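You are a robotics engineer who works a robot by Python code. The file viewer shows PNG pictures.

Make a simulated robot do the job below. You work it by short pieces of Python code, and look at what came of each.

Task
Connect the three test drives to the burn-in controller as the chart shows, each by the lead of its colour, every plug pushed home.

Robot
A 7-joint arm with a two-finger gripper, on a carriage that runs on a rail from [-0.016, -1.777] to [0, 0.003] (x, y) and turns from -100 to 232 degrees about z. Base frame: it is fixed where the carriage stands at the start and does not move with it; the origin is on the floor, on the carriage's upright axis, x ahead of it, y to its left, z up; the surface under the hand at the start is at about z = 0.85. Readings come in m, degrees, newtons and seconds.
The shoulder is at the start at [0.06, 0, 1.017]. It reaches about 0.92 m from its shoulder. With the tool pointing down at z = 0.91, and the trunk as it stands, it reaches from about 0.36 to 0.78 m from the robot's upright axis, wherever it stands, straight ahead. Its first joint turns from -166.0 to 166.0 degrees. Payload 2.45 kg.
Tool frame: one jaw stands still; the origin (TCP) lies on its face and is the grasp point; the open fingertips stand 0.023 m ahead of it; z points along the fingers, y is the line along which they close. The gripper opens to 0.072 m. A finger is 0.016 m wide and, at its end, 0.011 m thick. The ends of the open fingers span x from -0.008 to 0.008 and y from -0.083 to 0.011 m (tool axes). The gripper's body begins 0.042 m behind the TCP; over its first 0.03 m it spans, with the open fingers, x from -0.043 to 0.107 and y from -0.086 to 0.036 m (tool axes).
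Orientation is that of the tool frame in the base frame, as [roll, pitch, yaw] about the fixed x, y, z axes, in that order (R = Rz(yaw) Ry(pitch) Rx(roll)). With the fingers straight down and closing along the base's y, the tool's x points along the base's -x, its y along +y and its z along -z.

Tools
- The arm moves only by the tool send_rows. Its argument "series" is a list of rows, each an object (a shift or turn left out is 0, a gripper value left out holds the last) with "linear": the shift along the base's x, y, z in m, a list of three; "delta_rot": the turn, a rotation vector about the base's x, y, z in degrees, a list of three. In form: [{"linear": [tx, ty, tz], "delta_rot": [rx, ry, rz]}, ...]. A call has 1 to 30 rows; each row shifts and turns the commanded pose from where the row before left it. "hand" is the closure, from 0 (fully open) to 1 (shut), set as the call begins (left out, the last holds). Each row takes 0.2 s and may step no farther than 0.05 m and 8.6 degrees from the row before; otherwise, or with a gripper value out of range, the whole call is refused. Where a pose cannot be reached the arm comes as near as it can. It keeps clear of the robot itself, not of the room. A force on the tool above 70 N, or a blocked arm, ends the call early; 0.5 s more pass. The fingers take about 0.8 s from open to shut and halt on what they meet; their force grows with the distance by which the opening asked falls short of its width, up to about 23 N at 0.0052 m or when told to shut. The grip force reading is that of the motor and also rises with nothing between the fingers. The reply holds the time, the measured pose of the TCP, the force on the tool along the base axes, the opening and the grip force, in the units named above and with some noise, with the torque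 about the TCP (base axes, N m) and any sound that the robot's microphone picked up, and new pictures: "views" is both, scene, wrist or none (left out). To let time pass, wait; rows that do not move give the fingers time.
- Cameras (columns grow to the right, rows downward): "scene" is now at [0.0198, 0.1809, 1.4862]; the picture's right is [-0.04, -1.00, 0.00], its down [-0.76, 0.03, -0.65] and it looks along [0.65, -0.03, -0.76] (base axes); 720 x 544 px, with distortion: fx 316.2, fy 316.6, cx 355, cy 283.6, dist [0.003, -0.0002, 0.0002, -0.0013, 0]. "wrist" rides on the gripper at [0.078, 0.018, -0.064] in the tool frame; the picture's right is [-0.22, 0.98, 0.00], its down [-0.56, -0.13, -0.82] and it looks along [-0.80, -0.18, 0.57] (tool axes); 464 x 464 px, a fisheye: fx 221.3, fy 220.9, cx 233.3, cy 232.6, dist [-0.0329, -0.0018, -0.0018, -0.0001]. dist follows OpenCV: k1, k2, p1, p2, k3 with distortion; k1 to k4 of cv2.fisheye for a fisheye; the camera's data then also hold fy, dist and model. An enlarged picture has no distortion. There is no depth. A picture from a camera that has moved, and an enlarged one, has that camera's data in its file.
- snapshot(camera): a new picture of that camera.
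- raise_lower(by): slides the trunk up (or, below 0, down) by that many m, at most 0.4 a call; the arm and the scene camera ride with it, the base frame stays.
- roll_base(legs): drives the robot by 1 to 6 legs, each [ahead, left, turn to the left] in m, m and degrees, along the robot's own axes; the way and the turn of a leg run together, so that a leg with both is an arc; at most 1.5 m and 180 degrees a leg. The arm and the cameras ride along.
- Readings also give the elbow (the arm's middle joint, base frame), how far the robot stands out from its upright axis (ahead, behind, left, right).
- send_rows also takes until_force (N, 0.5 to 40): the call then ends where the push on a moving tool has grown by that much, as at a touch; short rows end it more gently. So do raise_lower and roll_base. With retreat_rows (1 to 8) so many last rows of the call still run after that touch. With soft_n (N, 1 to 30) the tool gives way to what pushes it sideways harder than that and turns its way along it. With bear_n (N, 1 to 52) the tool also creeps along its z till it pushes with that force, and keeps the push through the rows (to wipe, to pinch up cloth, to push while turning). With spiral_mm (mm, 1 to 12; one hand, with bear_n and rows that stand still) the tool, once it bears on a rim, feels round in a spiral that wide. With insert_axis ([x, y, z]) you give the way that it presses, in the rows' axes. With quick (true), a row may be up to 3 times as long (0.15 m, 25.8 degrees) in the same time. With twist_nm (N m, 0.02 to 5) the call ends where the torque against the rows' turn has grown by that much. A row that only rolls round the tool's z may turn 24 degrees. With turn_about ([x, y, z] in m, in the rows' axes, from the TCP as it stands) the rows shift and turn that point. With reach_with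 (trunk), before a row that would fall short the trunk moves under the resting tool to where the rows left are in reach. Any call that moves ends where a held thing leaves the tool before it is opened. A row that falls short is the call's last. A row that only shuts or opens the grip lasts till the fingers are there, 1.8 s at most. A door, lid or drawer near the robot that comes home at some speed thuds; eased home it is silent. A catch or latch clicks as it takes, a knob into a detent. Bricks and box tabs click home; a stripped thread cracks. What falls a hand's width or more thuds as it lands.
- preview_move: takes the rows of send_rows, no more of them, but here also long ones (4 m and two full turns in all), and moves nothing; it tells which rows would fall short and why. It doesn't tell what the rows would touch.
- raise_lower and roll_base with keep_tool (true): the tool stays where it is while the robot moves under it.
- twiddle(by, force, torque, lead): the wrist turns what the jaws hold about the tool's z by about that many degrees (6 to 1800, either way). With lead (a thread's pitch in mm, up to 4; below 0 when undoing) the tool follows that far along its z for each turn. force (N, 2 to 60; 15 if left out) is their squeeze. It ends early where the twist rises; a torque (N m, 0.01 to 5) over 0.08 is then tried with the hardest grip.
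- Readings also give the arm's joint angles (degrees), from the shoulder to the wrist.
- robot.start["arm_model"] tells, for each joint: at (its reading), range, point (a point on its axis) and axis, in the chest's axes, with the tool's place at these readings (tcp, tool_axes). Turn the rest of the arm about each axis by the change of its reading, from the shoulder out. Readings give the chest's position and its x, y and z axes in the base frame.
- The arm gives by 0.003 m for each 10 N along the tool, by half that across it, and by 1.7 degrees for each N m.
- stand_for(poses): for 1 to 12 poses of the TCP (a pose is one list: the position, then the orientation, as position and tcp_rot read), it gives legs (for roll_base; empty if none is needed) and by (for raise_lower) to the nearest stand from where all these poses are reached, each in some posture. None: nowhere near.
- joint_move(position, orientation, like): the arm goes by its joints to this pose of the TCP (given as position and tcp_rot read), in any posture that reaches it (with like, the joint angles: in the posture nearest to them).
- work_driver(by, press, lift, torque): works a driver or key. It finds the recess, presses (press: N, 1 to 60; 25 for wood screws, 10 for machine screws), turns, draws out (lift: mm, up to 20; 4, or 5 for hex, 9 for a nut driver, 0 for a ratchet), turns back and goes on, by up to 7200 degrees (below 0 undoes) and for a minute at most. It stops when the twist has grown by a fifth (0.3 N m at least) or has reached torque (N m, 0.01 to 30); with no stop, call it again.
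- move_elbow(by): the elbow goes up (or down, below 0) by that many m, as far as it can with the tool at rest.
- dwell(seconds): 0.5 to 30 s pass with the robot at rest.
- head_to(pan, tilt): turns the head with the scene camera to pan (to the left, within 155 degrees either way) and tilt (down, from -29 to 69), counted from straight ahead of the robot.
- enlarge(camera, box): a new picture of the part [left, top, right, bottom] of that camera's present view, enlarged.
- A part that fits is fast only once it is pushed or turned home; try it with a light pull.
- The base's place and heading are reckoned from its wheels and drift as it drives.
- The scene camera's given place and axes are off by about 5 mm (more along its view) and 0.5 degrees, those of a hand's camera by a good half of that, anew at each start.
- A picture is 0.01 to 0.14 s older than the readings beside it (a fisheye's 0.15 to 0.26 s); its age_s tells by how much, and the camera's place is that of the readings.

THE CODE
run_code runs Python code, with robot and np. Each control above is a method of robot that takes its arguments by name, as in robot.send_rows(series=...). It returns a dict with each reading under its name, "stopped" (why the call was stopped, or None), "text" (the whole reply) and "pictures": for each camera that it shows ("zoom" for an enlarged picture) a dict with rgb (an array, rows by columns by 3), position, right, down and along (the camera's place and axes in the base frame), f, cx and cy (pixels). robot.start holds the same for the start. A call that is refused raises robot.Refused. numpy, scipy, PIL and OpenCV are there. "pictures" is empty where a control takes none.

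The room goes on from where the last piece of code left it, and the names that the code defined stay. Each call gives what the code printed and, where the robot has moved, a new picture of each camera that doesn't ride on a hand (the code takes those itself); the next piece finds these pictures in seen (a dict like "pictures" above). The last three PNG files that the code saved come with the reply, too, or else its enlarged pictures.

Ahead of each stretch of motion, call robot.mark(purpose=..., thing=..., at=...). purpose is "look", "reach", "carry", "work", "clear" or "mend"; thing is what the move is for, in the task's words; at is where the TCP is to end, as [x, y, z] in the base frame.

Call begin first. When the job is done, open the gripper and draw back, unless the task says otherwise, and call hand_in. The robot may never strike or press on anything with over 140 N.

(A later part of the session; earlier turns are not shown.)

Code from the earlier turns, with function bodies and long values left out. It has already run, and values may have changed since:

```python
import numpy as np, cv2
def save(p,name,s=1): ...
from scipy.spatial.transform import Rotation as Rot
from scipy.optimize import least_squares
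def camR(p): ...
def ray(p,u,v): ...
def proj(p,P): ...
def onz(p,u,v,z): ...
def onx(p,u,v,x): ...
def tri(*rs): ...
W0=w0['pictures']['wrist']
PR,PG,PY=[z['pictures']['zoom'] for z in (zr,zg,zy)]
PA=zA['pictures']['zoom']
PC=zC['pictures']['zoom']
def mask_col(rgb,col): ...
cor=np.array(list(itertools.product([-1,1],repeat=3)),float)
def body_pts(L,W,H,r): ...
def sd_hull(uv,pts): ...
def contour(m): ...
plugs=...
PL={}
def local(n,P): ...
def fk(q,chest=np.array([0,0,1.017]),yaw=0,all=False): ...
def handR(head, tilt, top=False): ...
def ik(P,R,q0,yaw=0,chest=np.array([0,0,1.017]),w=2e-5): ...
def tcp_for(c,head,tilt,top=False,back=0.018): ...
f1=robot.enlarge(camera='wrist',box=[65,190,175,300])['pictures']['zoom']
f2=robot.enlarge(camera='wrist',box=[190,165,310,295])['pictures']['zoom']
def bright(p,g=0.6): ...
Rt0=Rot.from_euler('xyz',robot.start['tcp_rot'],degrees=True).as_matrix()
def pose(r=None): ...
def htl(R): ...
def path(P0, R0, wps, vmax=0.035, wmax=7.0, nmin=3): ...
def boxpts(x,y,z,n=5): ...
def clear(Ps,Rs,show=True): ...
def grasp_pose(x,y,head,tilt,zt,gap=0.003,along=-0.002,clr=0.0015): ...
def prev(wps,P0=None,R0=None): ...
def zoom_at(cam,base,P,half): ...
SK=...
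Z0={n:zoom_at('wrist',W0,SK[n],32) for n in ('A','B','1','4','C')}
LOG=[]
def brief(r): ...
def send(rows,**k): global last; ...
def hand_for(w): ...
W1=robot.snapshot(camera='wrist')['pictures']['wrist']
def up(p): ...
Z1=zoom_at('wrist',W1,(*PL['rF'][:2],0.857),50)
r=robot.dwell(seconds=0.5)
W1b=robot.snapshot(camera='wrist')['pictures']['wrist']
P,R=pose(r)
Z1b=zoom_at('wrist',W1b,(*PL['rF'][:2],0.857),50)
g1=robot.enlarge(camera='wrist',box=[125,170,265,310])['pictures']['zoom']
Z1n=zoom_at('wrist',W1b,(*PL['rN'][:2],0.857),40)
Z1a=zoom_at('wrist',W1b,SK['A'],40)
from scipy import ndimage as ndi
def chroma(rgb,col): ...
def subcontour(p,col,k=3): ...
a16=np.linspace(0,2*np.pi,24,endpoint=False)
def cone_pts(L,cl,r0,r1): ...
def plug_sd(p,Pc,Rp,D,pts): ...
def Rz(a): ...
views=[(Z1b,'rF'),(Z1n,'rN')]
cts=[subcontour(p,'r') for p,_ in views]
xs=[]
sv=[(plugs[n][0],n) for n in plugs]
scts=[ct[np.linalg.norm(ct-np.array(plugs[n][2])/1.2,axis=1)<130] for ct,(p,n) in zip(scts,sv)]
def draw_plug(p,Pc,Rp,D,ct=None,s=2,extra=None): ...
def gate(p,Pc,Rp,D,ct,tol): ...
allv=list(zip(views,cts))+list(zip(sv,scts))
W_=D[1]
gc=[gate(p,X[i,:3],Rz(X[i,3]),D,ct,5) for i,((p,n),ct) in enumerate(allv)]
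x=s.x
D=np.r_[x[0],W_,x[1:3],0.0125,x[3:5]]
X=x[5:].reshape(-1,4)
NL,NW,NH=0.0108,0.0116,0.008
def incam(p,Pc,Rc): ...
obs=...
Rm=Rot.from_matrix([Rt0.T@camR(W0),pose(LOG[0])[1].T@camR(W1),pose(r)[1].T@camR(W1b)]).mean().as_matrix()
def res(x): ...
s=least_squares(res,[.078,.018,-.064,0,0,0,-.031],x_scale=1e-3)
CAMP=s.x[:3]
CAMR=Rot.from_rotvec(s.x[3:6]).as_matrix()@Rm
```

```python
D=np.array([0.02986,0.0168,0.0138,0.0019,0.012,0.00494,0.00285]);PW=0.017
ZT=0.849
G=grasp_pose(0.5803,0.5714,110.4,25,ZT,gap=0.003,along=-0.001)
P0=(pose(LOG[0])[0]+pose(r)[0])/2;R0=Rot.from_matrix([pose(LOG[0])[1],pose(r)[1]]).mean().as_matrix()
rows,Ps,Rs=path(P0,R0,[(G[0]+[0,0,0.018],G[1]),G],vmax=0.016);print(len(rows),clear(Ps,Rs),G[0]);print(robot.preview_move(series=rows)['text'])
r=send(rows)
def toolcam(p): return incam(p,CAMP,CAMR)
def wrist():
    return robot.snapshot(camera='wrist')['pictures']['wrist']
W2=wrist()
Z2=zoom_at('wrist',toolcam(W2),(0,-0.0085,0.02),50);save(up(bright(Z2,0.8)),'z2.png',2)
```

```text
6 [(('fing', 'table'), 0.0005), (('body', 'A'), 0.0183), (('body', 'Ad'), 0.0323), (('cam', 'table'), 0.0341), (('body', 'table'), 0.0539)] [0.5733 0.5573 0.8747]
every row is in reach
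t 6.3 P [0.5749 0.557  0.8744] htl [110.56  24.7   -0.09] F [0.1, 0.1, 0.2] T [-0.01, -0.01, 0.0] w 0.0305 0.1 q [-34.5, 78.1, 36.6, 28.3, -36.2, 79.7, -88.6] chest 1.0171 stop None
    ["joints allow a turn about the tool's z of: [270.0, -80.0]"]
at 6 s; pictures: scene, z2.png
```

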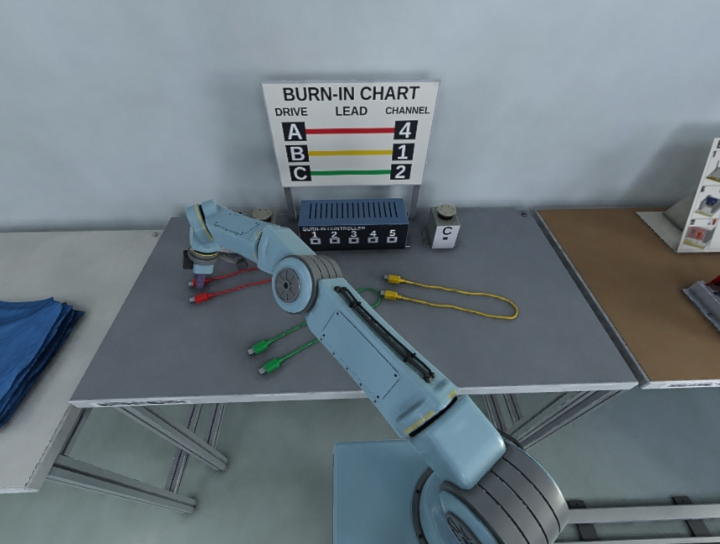

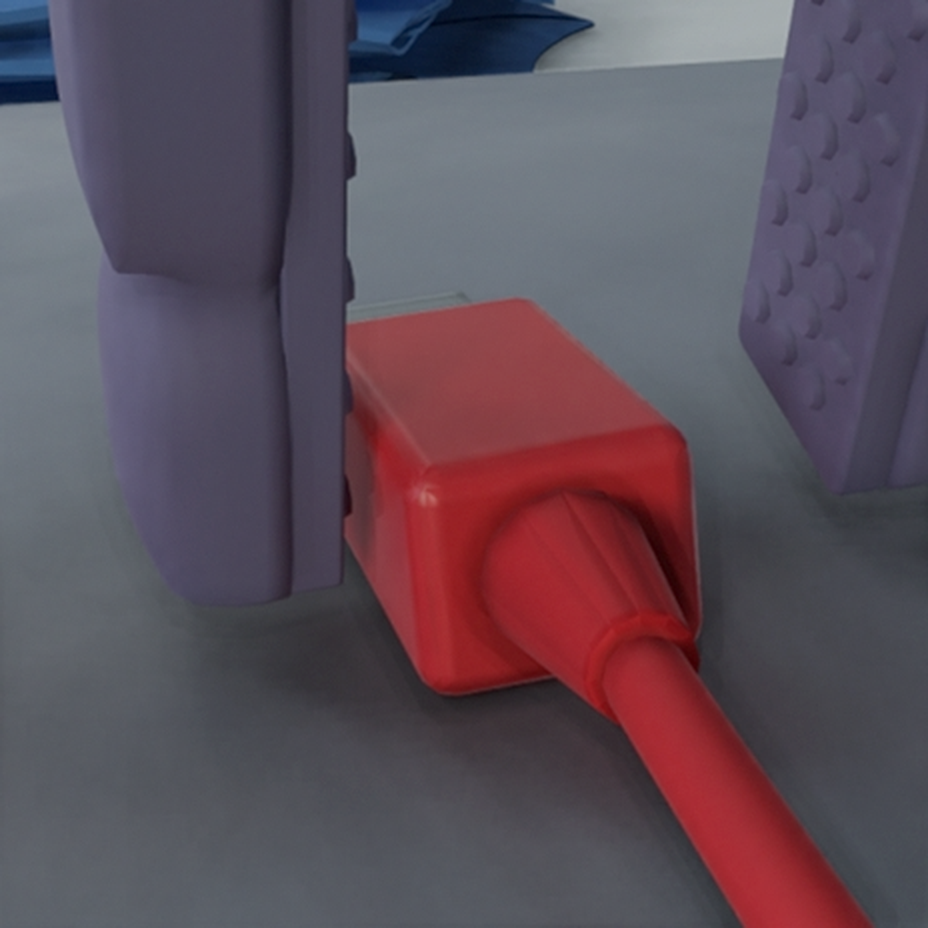

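```python
def fixed_edge_dist(pt,ct):
    a,b=proj(pt,np.array([[.008,0,.023],[.008,0,-.03]]));u=(b-a)/np.linalg.norm(b-a);n=np.array([-u[1],u[0]])
    if (proj(pt,[[.008,-.01,0]])[0]-a)@n<0:n=-n
    return (ct-a)@n,(ct-a)@u
def fit_inhand(p,col,tilt,x0=None,prior=(0.3,0.3,0.3),name='fit.png',fix=False):
    # pose in the level frame that rides on the tool (x ahead, y left, z up; origin TCP)
    Rl=handR(0,tilt);pt=incam(p,Rl@CAMP,Rl@CAMR)
    ct=subcontour(p,col);dn,du=fixed_edge_dist(toolcam(p),ct);ct=ct[~((dn<0.011*p['f'])&(du>-0.01*p['f']))]
    x=np.r_[Rl@[0,-0.0085,0.023]+[0.001,0,0.002],0,0,0] if x0 is None else np.array(x0,float)
    E=lambda x:Rot.from_euler('xyz',x[3:],degrees=True).as_matrix()
    for tol,sc,pw in ((40,10,30),(20,4,10),(6,1.5,1),(3,0.7,1)):
        g=gate(pt,x[:3],E(x),D,ct,tol)
        s=least_squares(lambda x:np.r_[plug_sd(pt,x[:3],E(x),D,g),pw*np.array(prior)*x[3:]],x,loss='soft_l1',f_scale=sc,x_scale=[1e-3]*3+[1]*3);x=s.x
    if name: save(up(draw_plug(pt,x[:3],E(x),D,g)),name)
    tip=x[:3]+E(x)@[D[0]/2+0.012,0,0]
    print('plug centre',x[:3]*1000,'rpy',np.round(x[3:],2),'tip',tip*1000,'n',len(g),'res',round(float(np.median(abs(s.fun))),2))
    return x,tip
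x2,tip2=fit_inhand(Z2,'r',25)
print('lowest finger corner',(handR(0,25)@[.008,0,.023])*1000,'T',(handR(0,25)@[0,0,.023])*1000)
```

```text
plug centre [  9.9402 -11.0148 -21.9317] rpy [-0.52 -0.21  0.09] tip [ 36.87   -10.9733 -21.8318] n 203 res 0.14
lowest finger corner [  2.4698   0.     -24.226 ] T [  9.7202   0.     -20.8451]
at 6 s; pictures: fit.png
```

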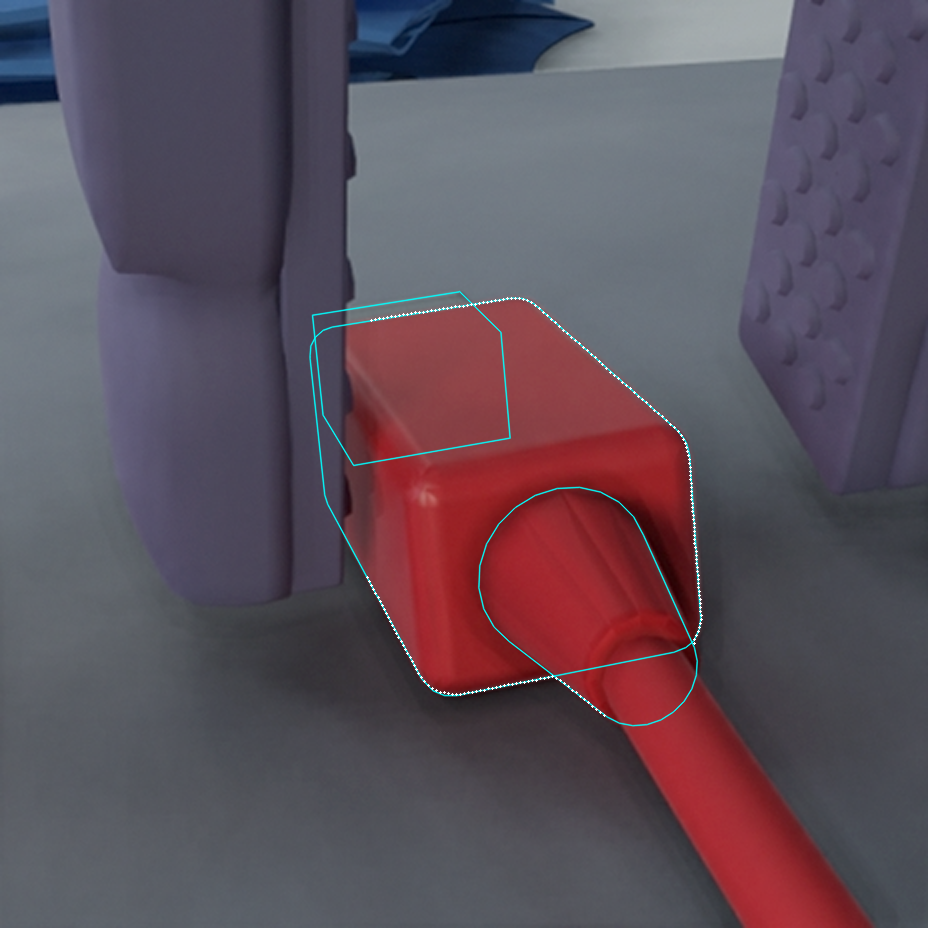

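```python
W2b=wrist();Z2b=zoom_at('wrist',toolcam(W2b),(0,-0.0085,0.02),50)
print(W2['position'],W2b['position'],W2['age_s'],W2b['age_s'])
x2,tip2=fit_inhand(Z2b,'r',25,name=None)
for p in (Z1,Z1b):
    ct=subcontour(p,'r');x=X[0].copy();g=gate(p,x[:3],Rz(x[3]),D,ct,15)
    for k in range(2):
        s=least_squares(lambda x:plug_sd(p,x[:3],Rz(x[3]),D,g),x,loss='soft_l1',f_scale=1,x_scale=[1e-3]*3+[1]);x=s.x;g=gate(p,x[:3],Rz(x[3]),D,ct,4)
    print(x,(x[:3]-p['position'])@camR(p))
```

```text
[0.5914 0.4594 0.8997] [0.5914 0.4594 0.8997] 0.19 0.19
plug centre [  9.9337 -11.0144 -21.928 ] rpy [-0.5  -0.21  0.08] tip [ 36.8635 -10.9752 -21.831 ] n 203 res 0.14
[  0.5794   0.5722   0.8562 110.4875] [-0.0162 -0.0728  0.1497]
[  0.5804   0.5716   0.855  110.4992] [-0.0166 -0.0726  0.149 ]
at 6 s; pictures: 058_zoom.png
```

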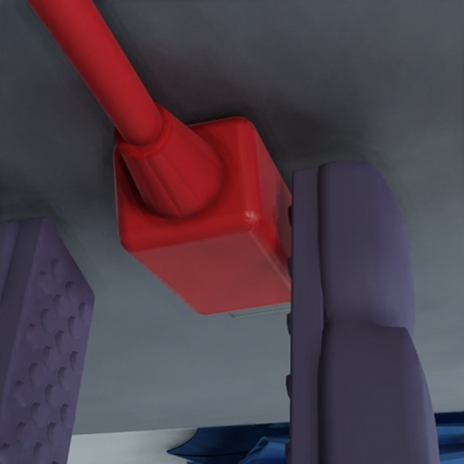

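```python
Zr={'linear':[0,0,0],'delta_rot':[0,0,0]}
def lin(v): return {'linear':[float(a) for a in v],'delta_rot':[0,0,0]}
d=-G[1][:,1]*0.0024+[0,0,-0.0015]
r=send([lin(d),Zr,Zr,Zr],hand=1.0)
W3=wrist();Z3=zoom_at('wrist',toolcam(W3),(0,-0.0085,0.02),50)
x3,tip3=fit_inhand(Z3,'r',25)
print(W3['position'])
```

```text
t 7.2 P [0.576  0.5574 0.8746] htl [110.56  24.8   -0.09] F [-0.5, -0.6, 2.4] T [0.07, 0.05, 0.02] w 0.016 22.7 q [-35.1, 79.0, 36.4, 25.8, -36.4, 81.3, -89.7] chest 1.0171 stop None
    ['mean force: [-0.55, -0.72, 2.73]', "joints allow a turn about the tool's z of: [270.0, -80.0]"]
plug centre [ 10.2882  -8.9048 -18.7748] rpy [-0.54  0.56 -0.05] tip [ 37.2169  -8.9292 -19.0379] n 167 res 0.16
[0.5945 0.4596 0.899 ]
at 7 s; pictures: scene, fit.png
```

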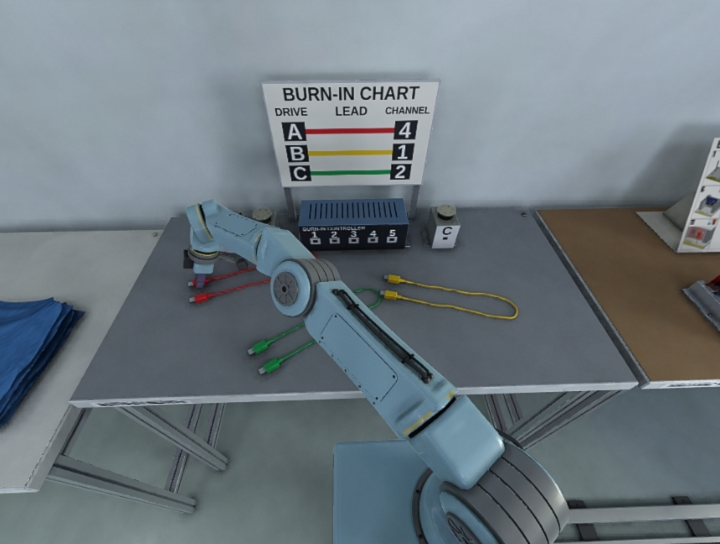

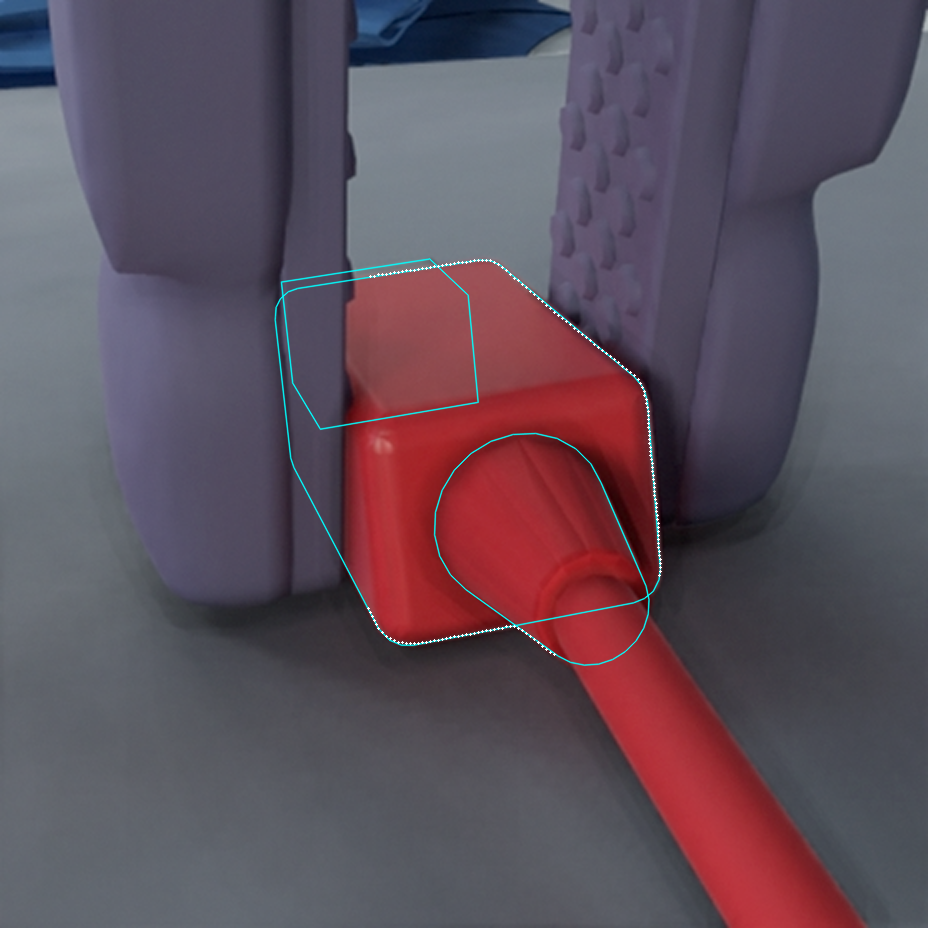

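```python
def dark_quad(p,uv,rad,dbg=None):
    g=p['rgb'].astype(float).mean(2);Hh,Ww=g.shape;yy,xx=np.mgrid[:Hh,:Ww]
    gs=ndi.gaussian_filter(g,0.8);win=np.hypot(xx-uv[0],yy-uv[1])<rad
    lo=np.percentile(gs[win],1);hi=np.percentile(gs[win],92);thr=lo+0.33*(hi-lo)
    lab,n=ndi.label(gs<thr);best=None
    for i in np.unique(lab[win]):
        if i==0:continue
        m=lab==i
        if m.sum()<20 or m[0].any() or m[-1].any() or m[:,0].any() or m[:,-1].any():continue
        c=np.array([xx[m].mean(),yy[m].mean()]);hull=cv2.convexHull(np.stack([xx[m],yy[m]],1).astype(np.int32))
        if m.sum()<0.9*cv2.contourArea(hull):continue
        sc=np.linalg.norm(c-uv)
        if best is None or sc<best[0]:best=(sc,m,c)
    if best is None:return None
    m=best[1];k=4
    f=np.where(ndi.binary_dilation(m,iterations=3),thr-gs,-10)
    F=cv2.resize(f,None,fx=k,fy=k,interpolation=cv2.INTER_LINEAR)>0
    cs,_=cv2.findContours(F.astype(np.uint8),cv2.RETR_EXTERNAL,cv2.CHAIN_APPROX_NONE)
    c=max(cs,key=len)[::3,0,:].astype(float);return (c+.5)/k-.5
def rect_pts(P,yaw,w,h): return np.array([[0,a*w/2,b*h/2] for a,b in((1,1),(1,-1),(-1,-1),(-1,1))])@Rz(yaw).T+P
def cen(ct):
    M=cv2.moments(ct.astype(np.float32));return np.array([M['m10']/M['m00'],M['m01']/M['m00']])
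sA=[(Z1a,dark_quad(Z1a,(136,383),40)),(Z0['A'],dark_quad(Z0['A'],proj(Z0['A'],(0.687,0.5095,0.896))[0],30)),(PA,dark_quad(PA,(179,349),25))]
print([cen(c) for p,c in sA])
rs=[ray(p,*cen(c)) for p,c in sA];print(tri(*rs),tri(rs[0],rs[1]),tri(rs[0],rs[2]))
PAs=tri(rs[0],rs[1])[0]
for p,c in sA:
    o,d=ray(p,*cen(c));L=np.linalg.norm(PAs-o)
    s=least_squares(lambda x:sd_hull(proj(p,rect_pts([(o+d*L)[0],x[0],x[1]],0,x[2],x[3])),c),[*(o+d*L)[1:],0.0125,0.009],x_scale=1e-3,loss='soft_l1');print(s.x,np.median(abs(s.fun)))
for n,uv in (('1',(170,433)),('2',(332,430)),('3',(492,426)),('4',(653,423)),('5',(811,419))):
    c=dark_quad(PC,np.array(uv)/1.4,20);o=[onx(PC,*cen(c),0.69)]
    if n in Z0:
        c2=dark_quad(Z0[n],proj(Z0[n],o[0])[0],25);o.append(tri(ray(PC,*cen(c)),ray(Z0[n],*cen(c2))))
    print(n,o)
```

```text
[array([134.1439, 382.4012]), array([178.2293, 268.5132]), array([178.9695, 349.659 ])]
(array([0.6872, 0.511 , 0.8948]), [0.002456963690222345, 0.0011928525999015324, 0.001285688720998138]) (array([0.6912, 0.5154, 0.8906]), [0.001567926258331453, 0.0015679262583314377]) (array([0.6822, 0.5085, 0.8982]), [0.0016592411320716569, 0.0016592411320714743])
[0.5174 0.891  0.0123 0.0084] 0.06292223827178889
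[0.514  0.8902 0.0122 0.0079] 0.06425766019141554
[0.5124 0.8909 0.0126 0.0086] 0.07471061889528574
1 [array([0.69  , 0.2621, 0.8908]), (array([0.6892, 0.2628, 0.8919]), [0.0009205798537635683, 0.0009205798537634917])]
2 [array([0.69  , 0.2084, 0.8903])]
3 [array([0.69  , 0.1547, 0.8897])]
4 [array([0.69  , 0.1008, 0.8892]), (array([0.6959, 0.1008, 0.8835]), [0.0008142758487673536, 0.0008142758487674004])]
5 [array([0.69  , 0.0468, 0.8886])]
at 7 s; pictures: none, as the robot has not moved
```

```python
def at_tip(tipW,head,tilt,tipL):
    return np.array(tipW)-Rz(head)@tipL,handR(head,tilt)
def at_c(c,head,tilt,xl): return at_tip(c,head,tilt,xl[:3])
P0,R0=pose();P0=G[0]+d+[0.0005,0,0.0005];R0=G[1]
goal=at_tip((0.691-0.032,0.101+0.014,0.892),0,25,tip3)
wps=[at_c((0.580,0.560,0.91),107,25,x3),at_c((0.570,0.42,0.96),55,25,x3),at_c((0.595,0.26,0.925),8,25,x3),goal]
rows,Ps,Rs=path(P0,R0,wps,vmax=0.03,wmax=6.5);print(len(rows),clear(Ps[2:],Rs[2:]));t=robot.preview_move(series=rows)['text'];print(t)
if 'every row' in t and len(rows)<=28:
    robot.mark(purpose='carry',thing='red lead, plug for channel 4',at=[float(x) for x in goal[0]])
    r=send(rows+[Zr,Zr]);print(goal[0])
    W4=wrist();save(up(W4),'w4.png',2)
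    Z4=zoom_at('wrist',toolcam(W4),(-0.004,-0.0085,0.012),55)
    x4,tip4=fit_inhand(Z4,'r',25,x0=x3)
```

```text
64 [(('body', 'table'), 0.0), (('cam', 'table'), 0.0), (('flange', 'table'), 0.0), (('fing', 'table'), 0.0), (('cam', 'A'), 0.0054)]
Traceback (most recent call last):
  File "code20", line 8, in <module>
    rows,Ps,Rs=path(P0,R0,wps,vmax=0.03,wmax=6.5);print(len(rows),clear(Ps[2:],Rs[2:]));t=robot.preview_move(series=rows)['text'];print(t)
                                                                                          ~~~~~~~~~~~~~~~~~~^^^^^^^^^^^^^
Refused: the rows must be a list of 1 to 30 entries
at 7 s; pictures: none, as the robot has not moved
```

```python
P0=np.array([0.5761,0.5575,0.8738]);R0=handR(110.5,24.85)
print(pose()[0])
rows,Ps,Rs=path(P0,R0,wps,vmax=0.03,wmax=6.5);cl=clear(Ps[2:],Rs[2:]);print(len(rows),cl);t=robot.preview_move(series=rows)['text'];print(t)
if 'every row' in t and len(rows)<=28 and cl[0][1]>0.012:
    robot.mark(purpose='carry',thing='red lead, plug for channel 4',at=[float(x) for x in goal[0]])
    r=send(rows+[Zr,Zr]);print(goal[0])
    W4=wrist();save(up(W4),'w4.png',2)
    Z4=zoom_at('wrist',toolcam(W4),(-0.004,-0.0085,0.012),55)
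    x4,tip4=fit_inhand(Z4,'r',25,x0=x3)
```

```text
[0.576  0.5574 0.8746]
25 [(('body', 'A'), 0.0219), (('body', 'Ad'), 0.0336), (('fing', 'table'), 0.0358), (('fing', 'ctl'), 0.0512), (('fing', 'A'), 0.0648)]
every row is in reach
t 12.7 P [0.6204 0.1228 0.9105] htl [ 0.22 24.9  -0.18] F [0.2, -0.2, 0.7] T [0.02, 0.0, 0.01] w 0.016 22.6 q [-18.7, 37.9, -6.1, 106.2, -15.4, 14.0, 21.9] chest 1.0176 stop None
    ['mean force: [0.01, -0.45, -0.41]', "joints allow a turn about the tool's z of: [230.0, -240.0]"]
[0.6218 0.1239 0.911 ]
plug centre [ 10.1861  -8.9176 -18.7304] rpy [-0.14  0.48  0.65] tip [ 37.1134  -8.6143 -18.9551] n 156 res 0.15
at 13 s; pictures: scene, w4.png, fit.png
```

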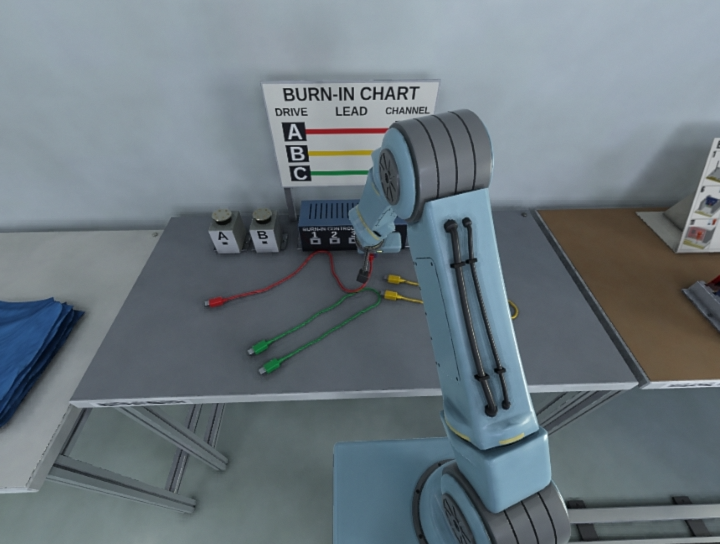

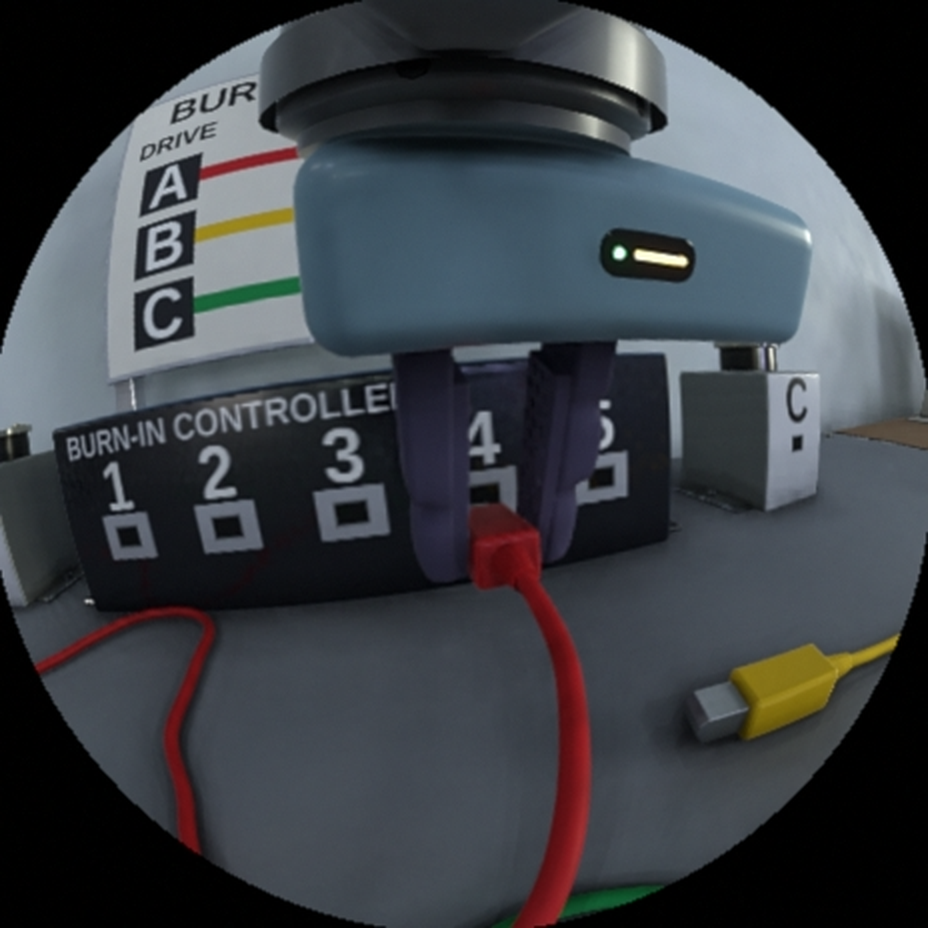

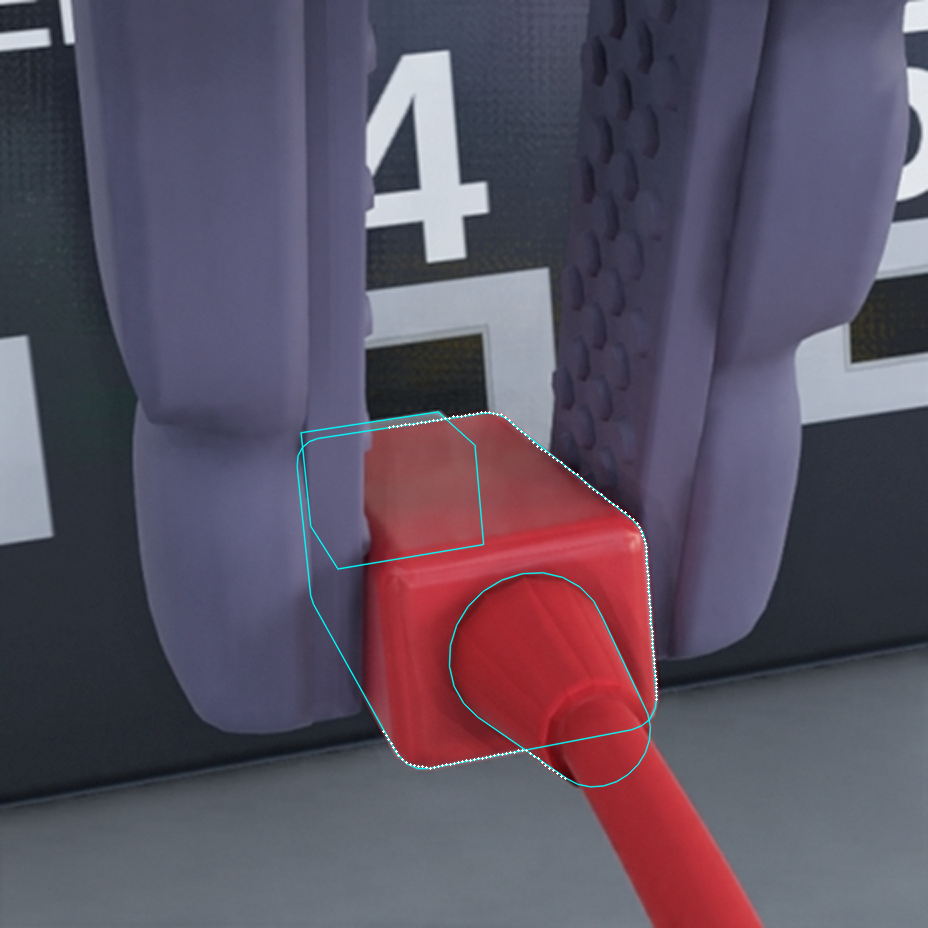

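```python
def lev(p,tilt):
    Rl=handR(0,tilt);return incam(p,Rl@CAMP,Rl@CAMR)
def plate_contour(p,uv):
    g=ndi.gaussian_filter(p['rgb'].astype(float).mean(2),0.8)
    return g
Pn,Rn=pose()
SKW={n:np.array([0.691,0.101+0.054*(4-int(n)),0.89]) for n in '12345'}
ZS={n:zoom_at('wrist',W4,SKW[n],30) for n in '12345'}
save(np.concatenate([up(bright(ZS[n],0.8)) for n in '123'],1),'s123.png')
save(np.concatenate([bright(ZS[n],0.8) for n in '45'],1),'s45.png',2)
CT={n:dark_quad(ZS[n],proj(ZS[n],SKW[n])[0],60) for n in '123'}
def ctl_res(x,tilt=25):
    Rf=Rot.from_euler('xyz',x[3:6],degrees=True).as_matrix();o=[]
    for n in CT:
        q=rect_pts([0,0.054*(4-int(n)),0],0,x[6],x[7])@Rf.T+x[:3]
        o.append(sd_hull(proj(lev(ZS[n],tilt),q),CT[n]))
    return np.concatenate(o)
x=np.r_[SKW['4']-Pn,0,0,0,0.0123,0.0083]
for sc in (10,0.5):
    s=least_squares(ctl_res,x,loss='soft_l1',f_scale=sc,x_scale=[1e-3]*3+[1]*3+[1e-3]*2);x=s.x
print(x[:3]*1000,x[3:6],x[6:]*1000,np.median(abs(s.fun)));xc4=x
print('tip->socket',(x[:3]-tip4)*1000,'world',Pn+Rn@handR(0,25).T@x[:3])
Rf=Rot.from_euler('xyz',x[3:6],degrees=True).as_matrix()
for n in '45':print(n,(proj(lev(ZS[n],25),rect_pts([0,0.054*(4-int(n)),0],0,x[6],x[7])@Rf.T+x[:3])+.5)*2-.5+([928,0] if n=='5' else 0))
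```

```text
[ 71.3976 -21.6952 -21.9761] [ 0.0122 -0.0913 -0.5422] [12.9125  8.9054] 0.09188506198515611
tip->socket [ 34.2842 -13.0809  -3.021 ] world [0.6918 0.1013 0.8885]
4 [[640.4715 511.0796]
 [625.6409 351.2171]
 [395.2096 384.4523]
 [407.792  542.6936]]
5 [[1554.4721  498.9709]
 [1549.0618  362.5414]
 [1363.0667  389.3676]
 [1366.8241  524.4666]]
at 13 s; pictures: s123.png, s45.png
```

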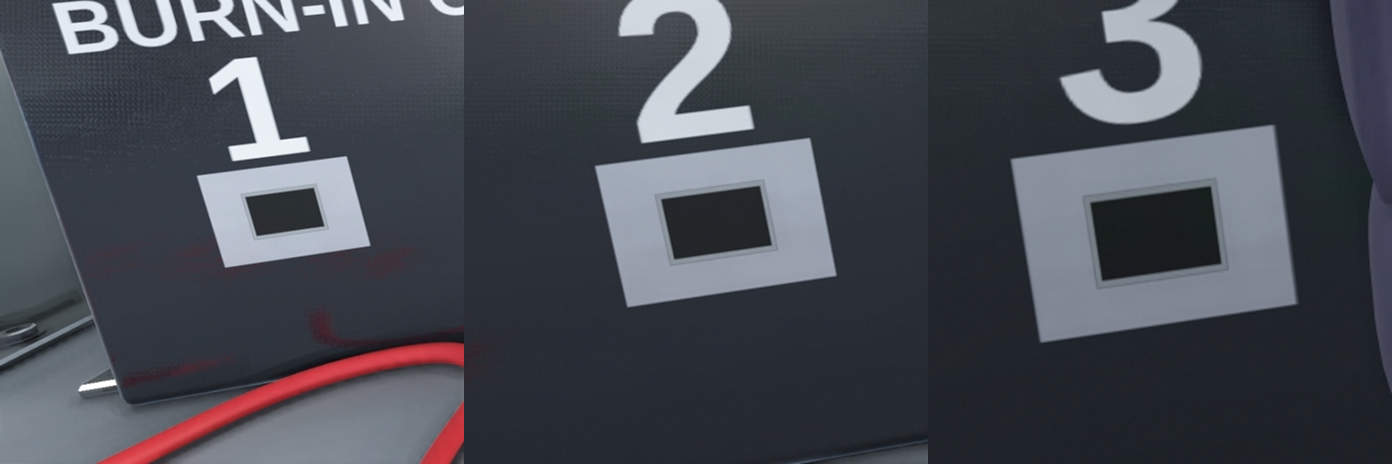

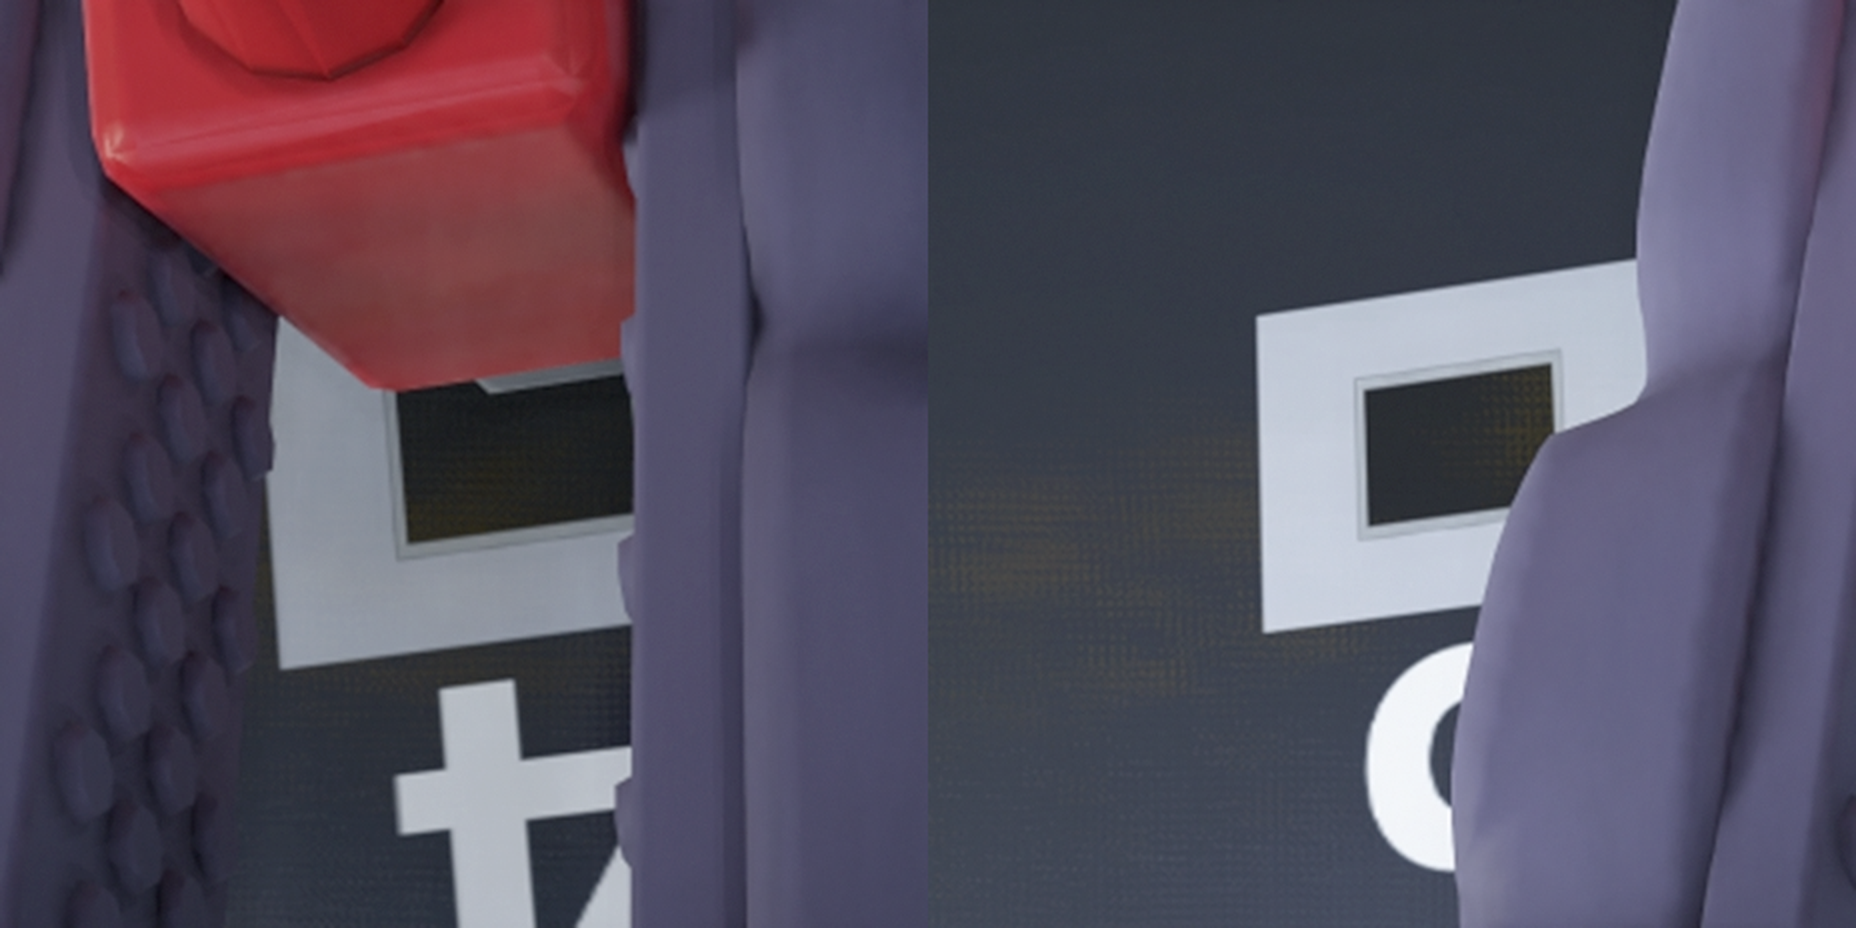

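```python
def align_rows(tipL,target,tilt,gap,dyaw=0,dtilt=0,vmax=0.011,fyaw=0):
    # relative rows from the commanded pose; tipL/target in the level frame riding on the tool
    P,R=pose();Rw=R@handR(0,tilt).T
    dR=Rot.from_euler('zy',[dyaw,-dtilt],degrees=True).as_matrix()
    f=Rz(fyaw)@[1,0,0]
    dP=target-gap*f-dR@tipL
    R1=Rw@dR@Rw.T@R;P1=P+Rw@dP
    mid=P+Rw@(dP*[0.55,0.85,0.85])
    wp=[(mid,R1),(P1,R1)] if dP[0]>0.012 else [(P1,R1)]
    rows,_,_=path(P,R,wp,vmax=vmax,nmin=2);return rows,P1
rows,P1=align_rows(tip4+[0,-0.00015,0],xc4[:3],25,0.003,dyaw=-0.6,dtilt=0.4)
robot.mark(purpose='carry',thing='red lead, plug for channel 4',at=[float(a) for a in P1])
r=send(rows+[Zr,Zr]);print(P1)
def meas_ctl(target,names,tilt,x0=None):
    global ZS,CT
    W=wrist();Pn,Rn=pose();Rw=Rn@handR(0,tilt).T
    ZS={n:zoom_at('wrist',W,SKW[n],32) for n in names}
    CT={n:dark_quad(ZS[n],proj(ZS[n],SKW[n])[0],60) for n in names}
    CT={n:c for n,c in CT.items() if c is not None}
    def f(x):
        Rf=Rot.from_euler('xyz',x[3:6],degrees=True).as_matrix()
        return np.concatenate([sd_hull(proj(lev(ZS[n],tilt),rect_pts([0,0.054*(int(target)-int(n)),0],0,SW,SH)@Rf.T+x[:3]),CT[n]) for n in CT]+[0.5*(x[3:6]-e0)])
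    e0=Rot.from_matrix(Rw.T@Rz(FYAW)).as_euler('xyz',degrees=True)
    x=np.r_[Rw.T@(SKW[target]-Pn),e0]
    for sc in (10,0.5):
        s=least_squares(f,x,loss='soft_l1',f_scale=sc,x_scale=[1e-3]*3+[1]*3);x=s.x
    print('sockets',list(CT),'socket',x[:3]*1000,'rpy',x[3:],'exp',e0,'res',round(float(np.median(abs(s.fun))),2),'world',Pn+Rw@x[:3])
    return x,W
SW,SH=0.01291,0.0089;FYAW=-0.3
for n in SKW: SKW[n]=np.array([0.6918+0.0003*(4-int(n)),0.1013+0.054*(4-int(n)),0.8888])
xs5,W5=meas_ctl('4','123',25)
Z5=zoom_at('wrist',toolcam(W5),(-0.004,-0.0085,0.012),55)
x5,tip5=fit_inhand(Z5,'r',25,x0=x3)
print('tip->socket',(xs5[:3]-tip5)*1000)
```

```text
t 14.4 P [0.6522 0.1104 0.9067] htl [-0.29 25.4  -0.18] F [0.4, 0.0, 0.1] T [0.0, -0.03, 0.0] w 0.016 22.8 q [-15.3, 40.9, -4.3, 100.3, -15.8, 16.6, 19.3] chest 1.0176 stop None
    ['mean force: [0.03, 0.33, -0.52]', "joints allow a turn about the tool's z of: [230.0, -230.0]"]
[0.6517 0.1104 0.9072]
sockets ['1', '2', '3'] socket [ 39.2548  -9.367  -18.5287] rpy [ 0.0215  0.1733 -0.1957] exp [ 0.1806  0.4002 -0.0142] res 0.09 world [0.6915 0.1008 0.8885]
plug centre [ 10.0489  -8.915  -18.6967] rpy [-0.15  0.57  0.38] tip [ 36.977   -8.7365 -18.9657] n 155 res 0.14
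tip->socket [ 2.2778 -0.6306  0.437 ]
at 14 s; pictures: scene, fit.png
```

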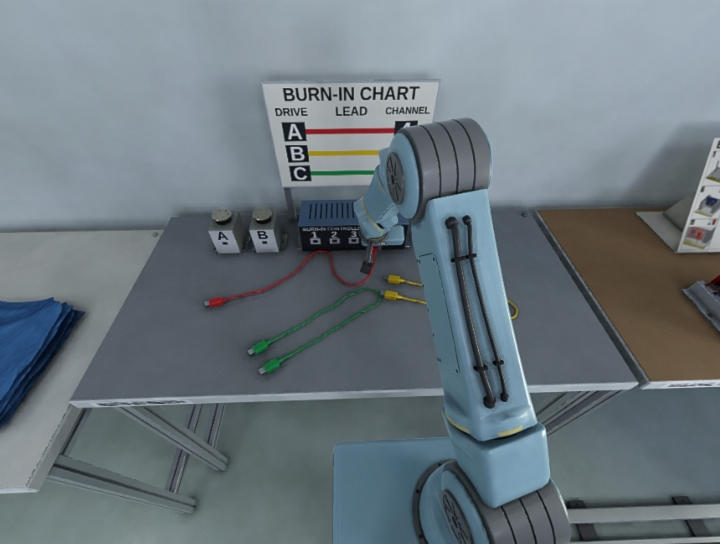

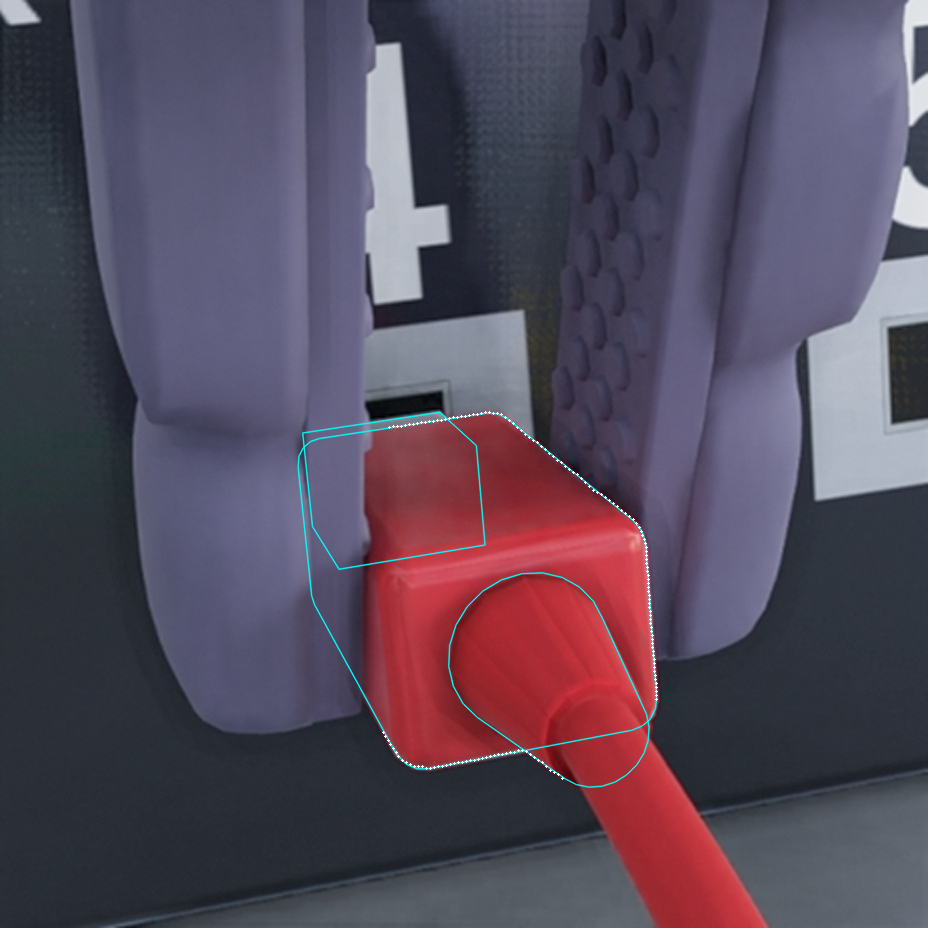

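```python
f_in=Rz(FYAW)@np.array([1.,0,0])
def push_rows(off,total):
    rows=[lin(f_in*0.0015+[0,off[1],off[2]])];done=0.0015
    while done<total-1e-6:
        st=min(0.002 if done<total-0.008 else 0.001,total-done);rows.append(lin(f_in*st));done+=st
    return rows
Pn=pose()[0]
robot.mark(purpose='work',thing='red plug into channel 4',at=[float(a) for a in Pn+f_in*0.0143])
r=send(push_rows([0,-0.0005,0.0004],0.0175)+[Zr,Zr],until_force=18)
def check_ctl(target,names,col,tilt,x0):
    xs,W=meas_ctl(target,names,tilt)
    Z=zoom_at('wrist',toolcam(W),(-0.004,-0.0085,0.012),55)
    x,tip=fit_inhand(Z,col,tilt,x0=x0);print('tip->socket',(xs[:3]-tip)*1000);return xs,x,tip
xs6,x6,tip6=check_ctl('4','123','r',25,x5)
```

```text
t 17.4 P [0.6663 0.1112 0.9072] htl [-0.73 25.2  -0.27] F [-9.8, -0.4, -0.3] T [0.02, 0.14, -0.11] w 0.016 22.8 q [-14.5, 42.3, -3.7, 97.0, -16.1, 19.2, 18.3] chest 1.0176 stop None
    ['mean force: [-8.93, 0.22, -0.26]', "joints allow a turn about the tool's z of: [230.0, -230.0]", 'heard: snap']
sockets ['1', '2', '3'] socket [ 26.0026  -9.0812 -19.0168] rpy [ 0.103  -0.2093  0.4531] exp [0.2729 0.1983 0.4277] res 0.09 world [0.6923 0.1017 0.8883]
plug centre [  9.9129  -8.8319 -18.6395] rpy [0.07 0.57 0.56] tip [ 36.8403  -8.5687 -18.9053] n 155 res 0.16
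tip->socket [-10.8377  -0.5125  -0.1114]
at 17 s; pictures: scene, fit.png
```

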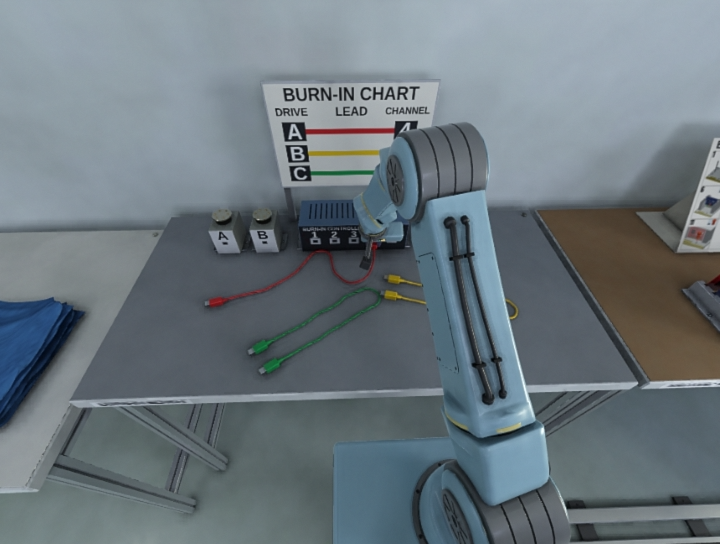

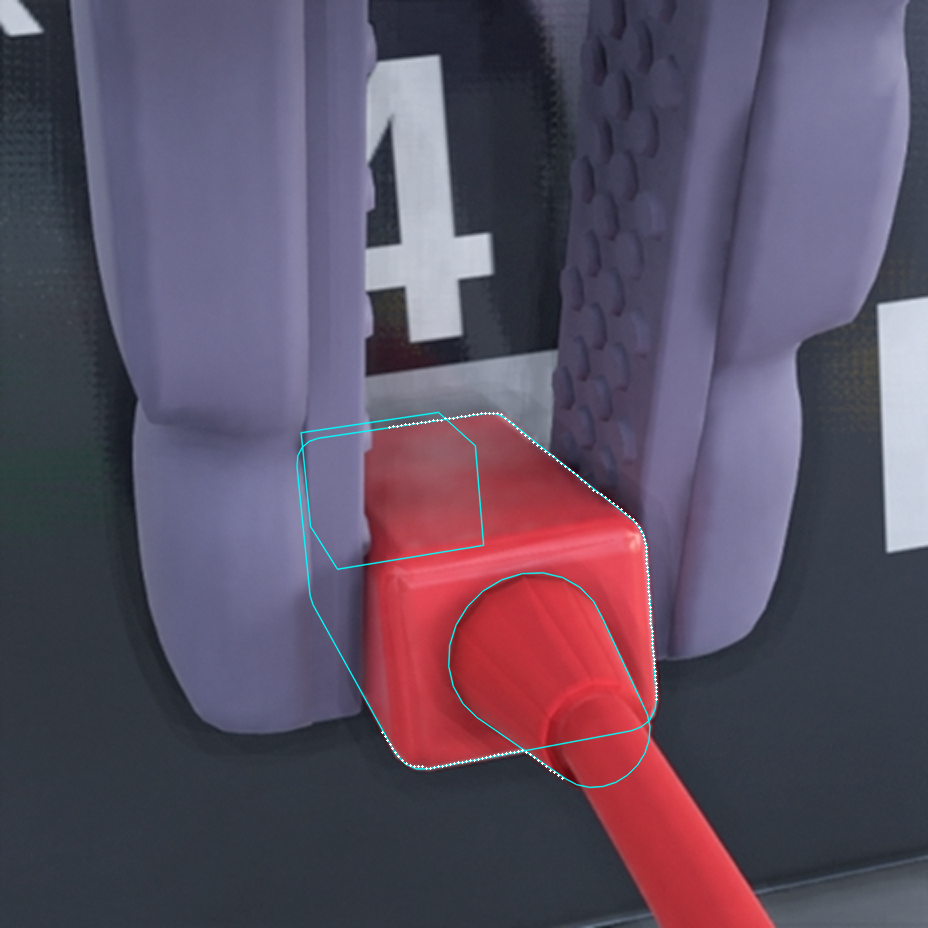

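```python
r=send([lin(f_in*0.001)]*2+[Zr,Zr],until_force=12)
xs7,x7,tip7=check_ctl('4','123','r',25,x6)
```

```text
t 18.4 P [0.6675 0.1102 0.9086] htl [-0.73 25.1  -0.27] F [-13.7, -0.8, 0.2] T [0.01, 0.2, -0.11] w 0.016 23.2 q [-14.4, 42.5, -3.6, 96.6, -16.1, 19.5, 18.1] chest 1.0181 stop None
    ['mean force: [-12.12, 0.4, -0.01]', "joints allow a turn about the tool's z of: [230.0, -230.0]"]
sockets ['1', '2', '3'] socket [ 24.8253  -9.0459 -18.7907] rpy [-0.0288  0.1167  0.3064] exp [0.2724 0.0983 0.4273] res 0.13 world [0.6922 0.1008 0.8899]
plug centre [  9.8972  -8.835  -18.6449] rpy [0.02 0.65 0.48] tip [ 36.8245  -8.6089 -18.9483] n 155 res 0.15
tip->socket [-11.9992  -0.437    0.1576]
at 18 s; pictures: scene, fit.png
```

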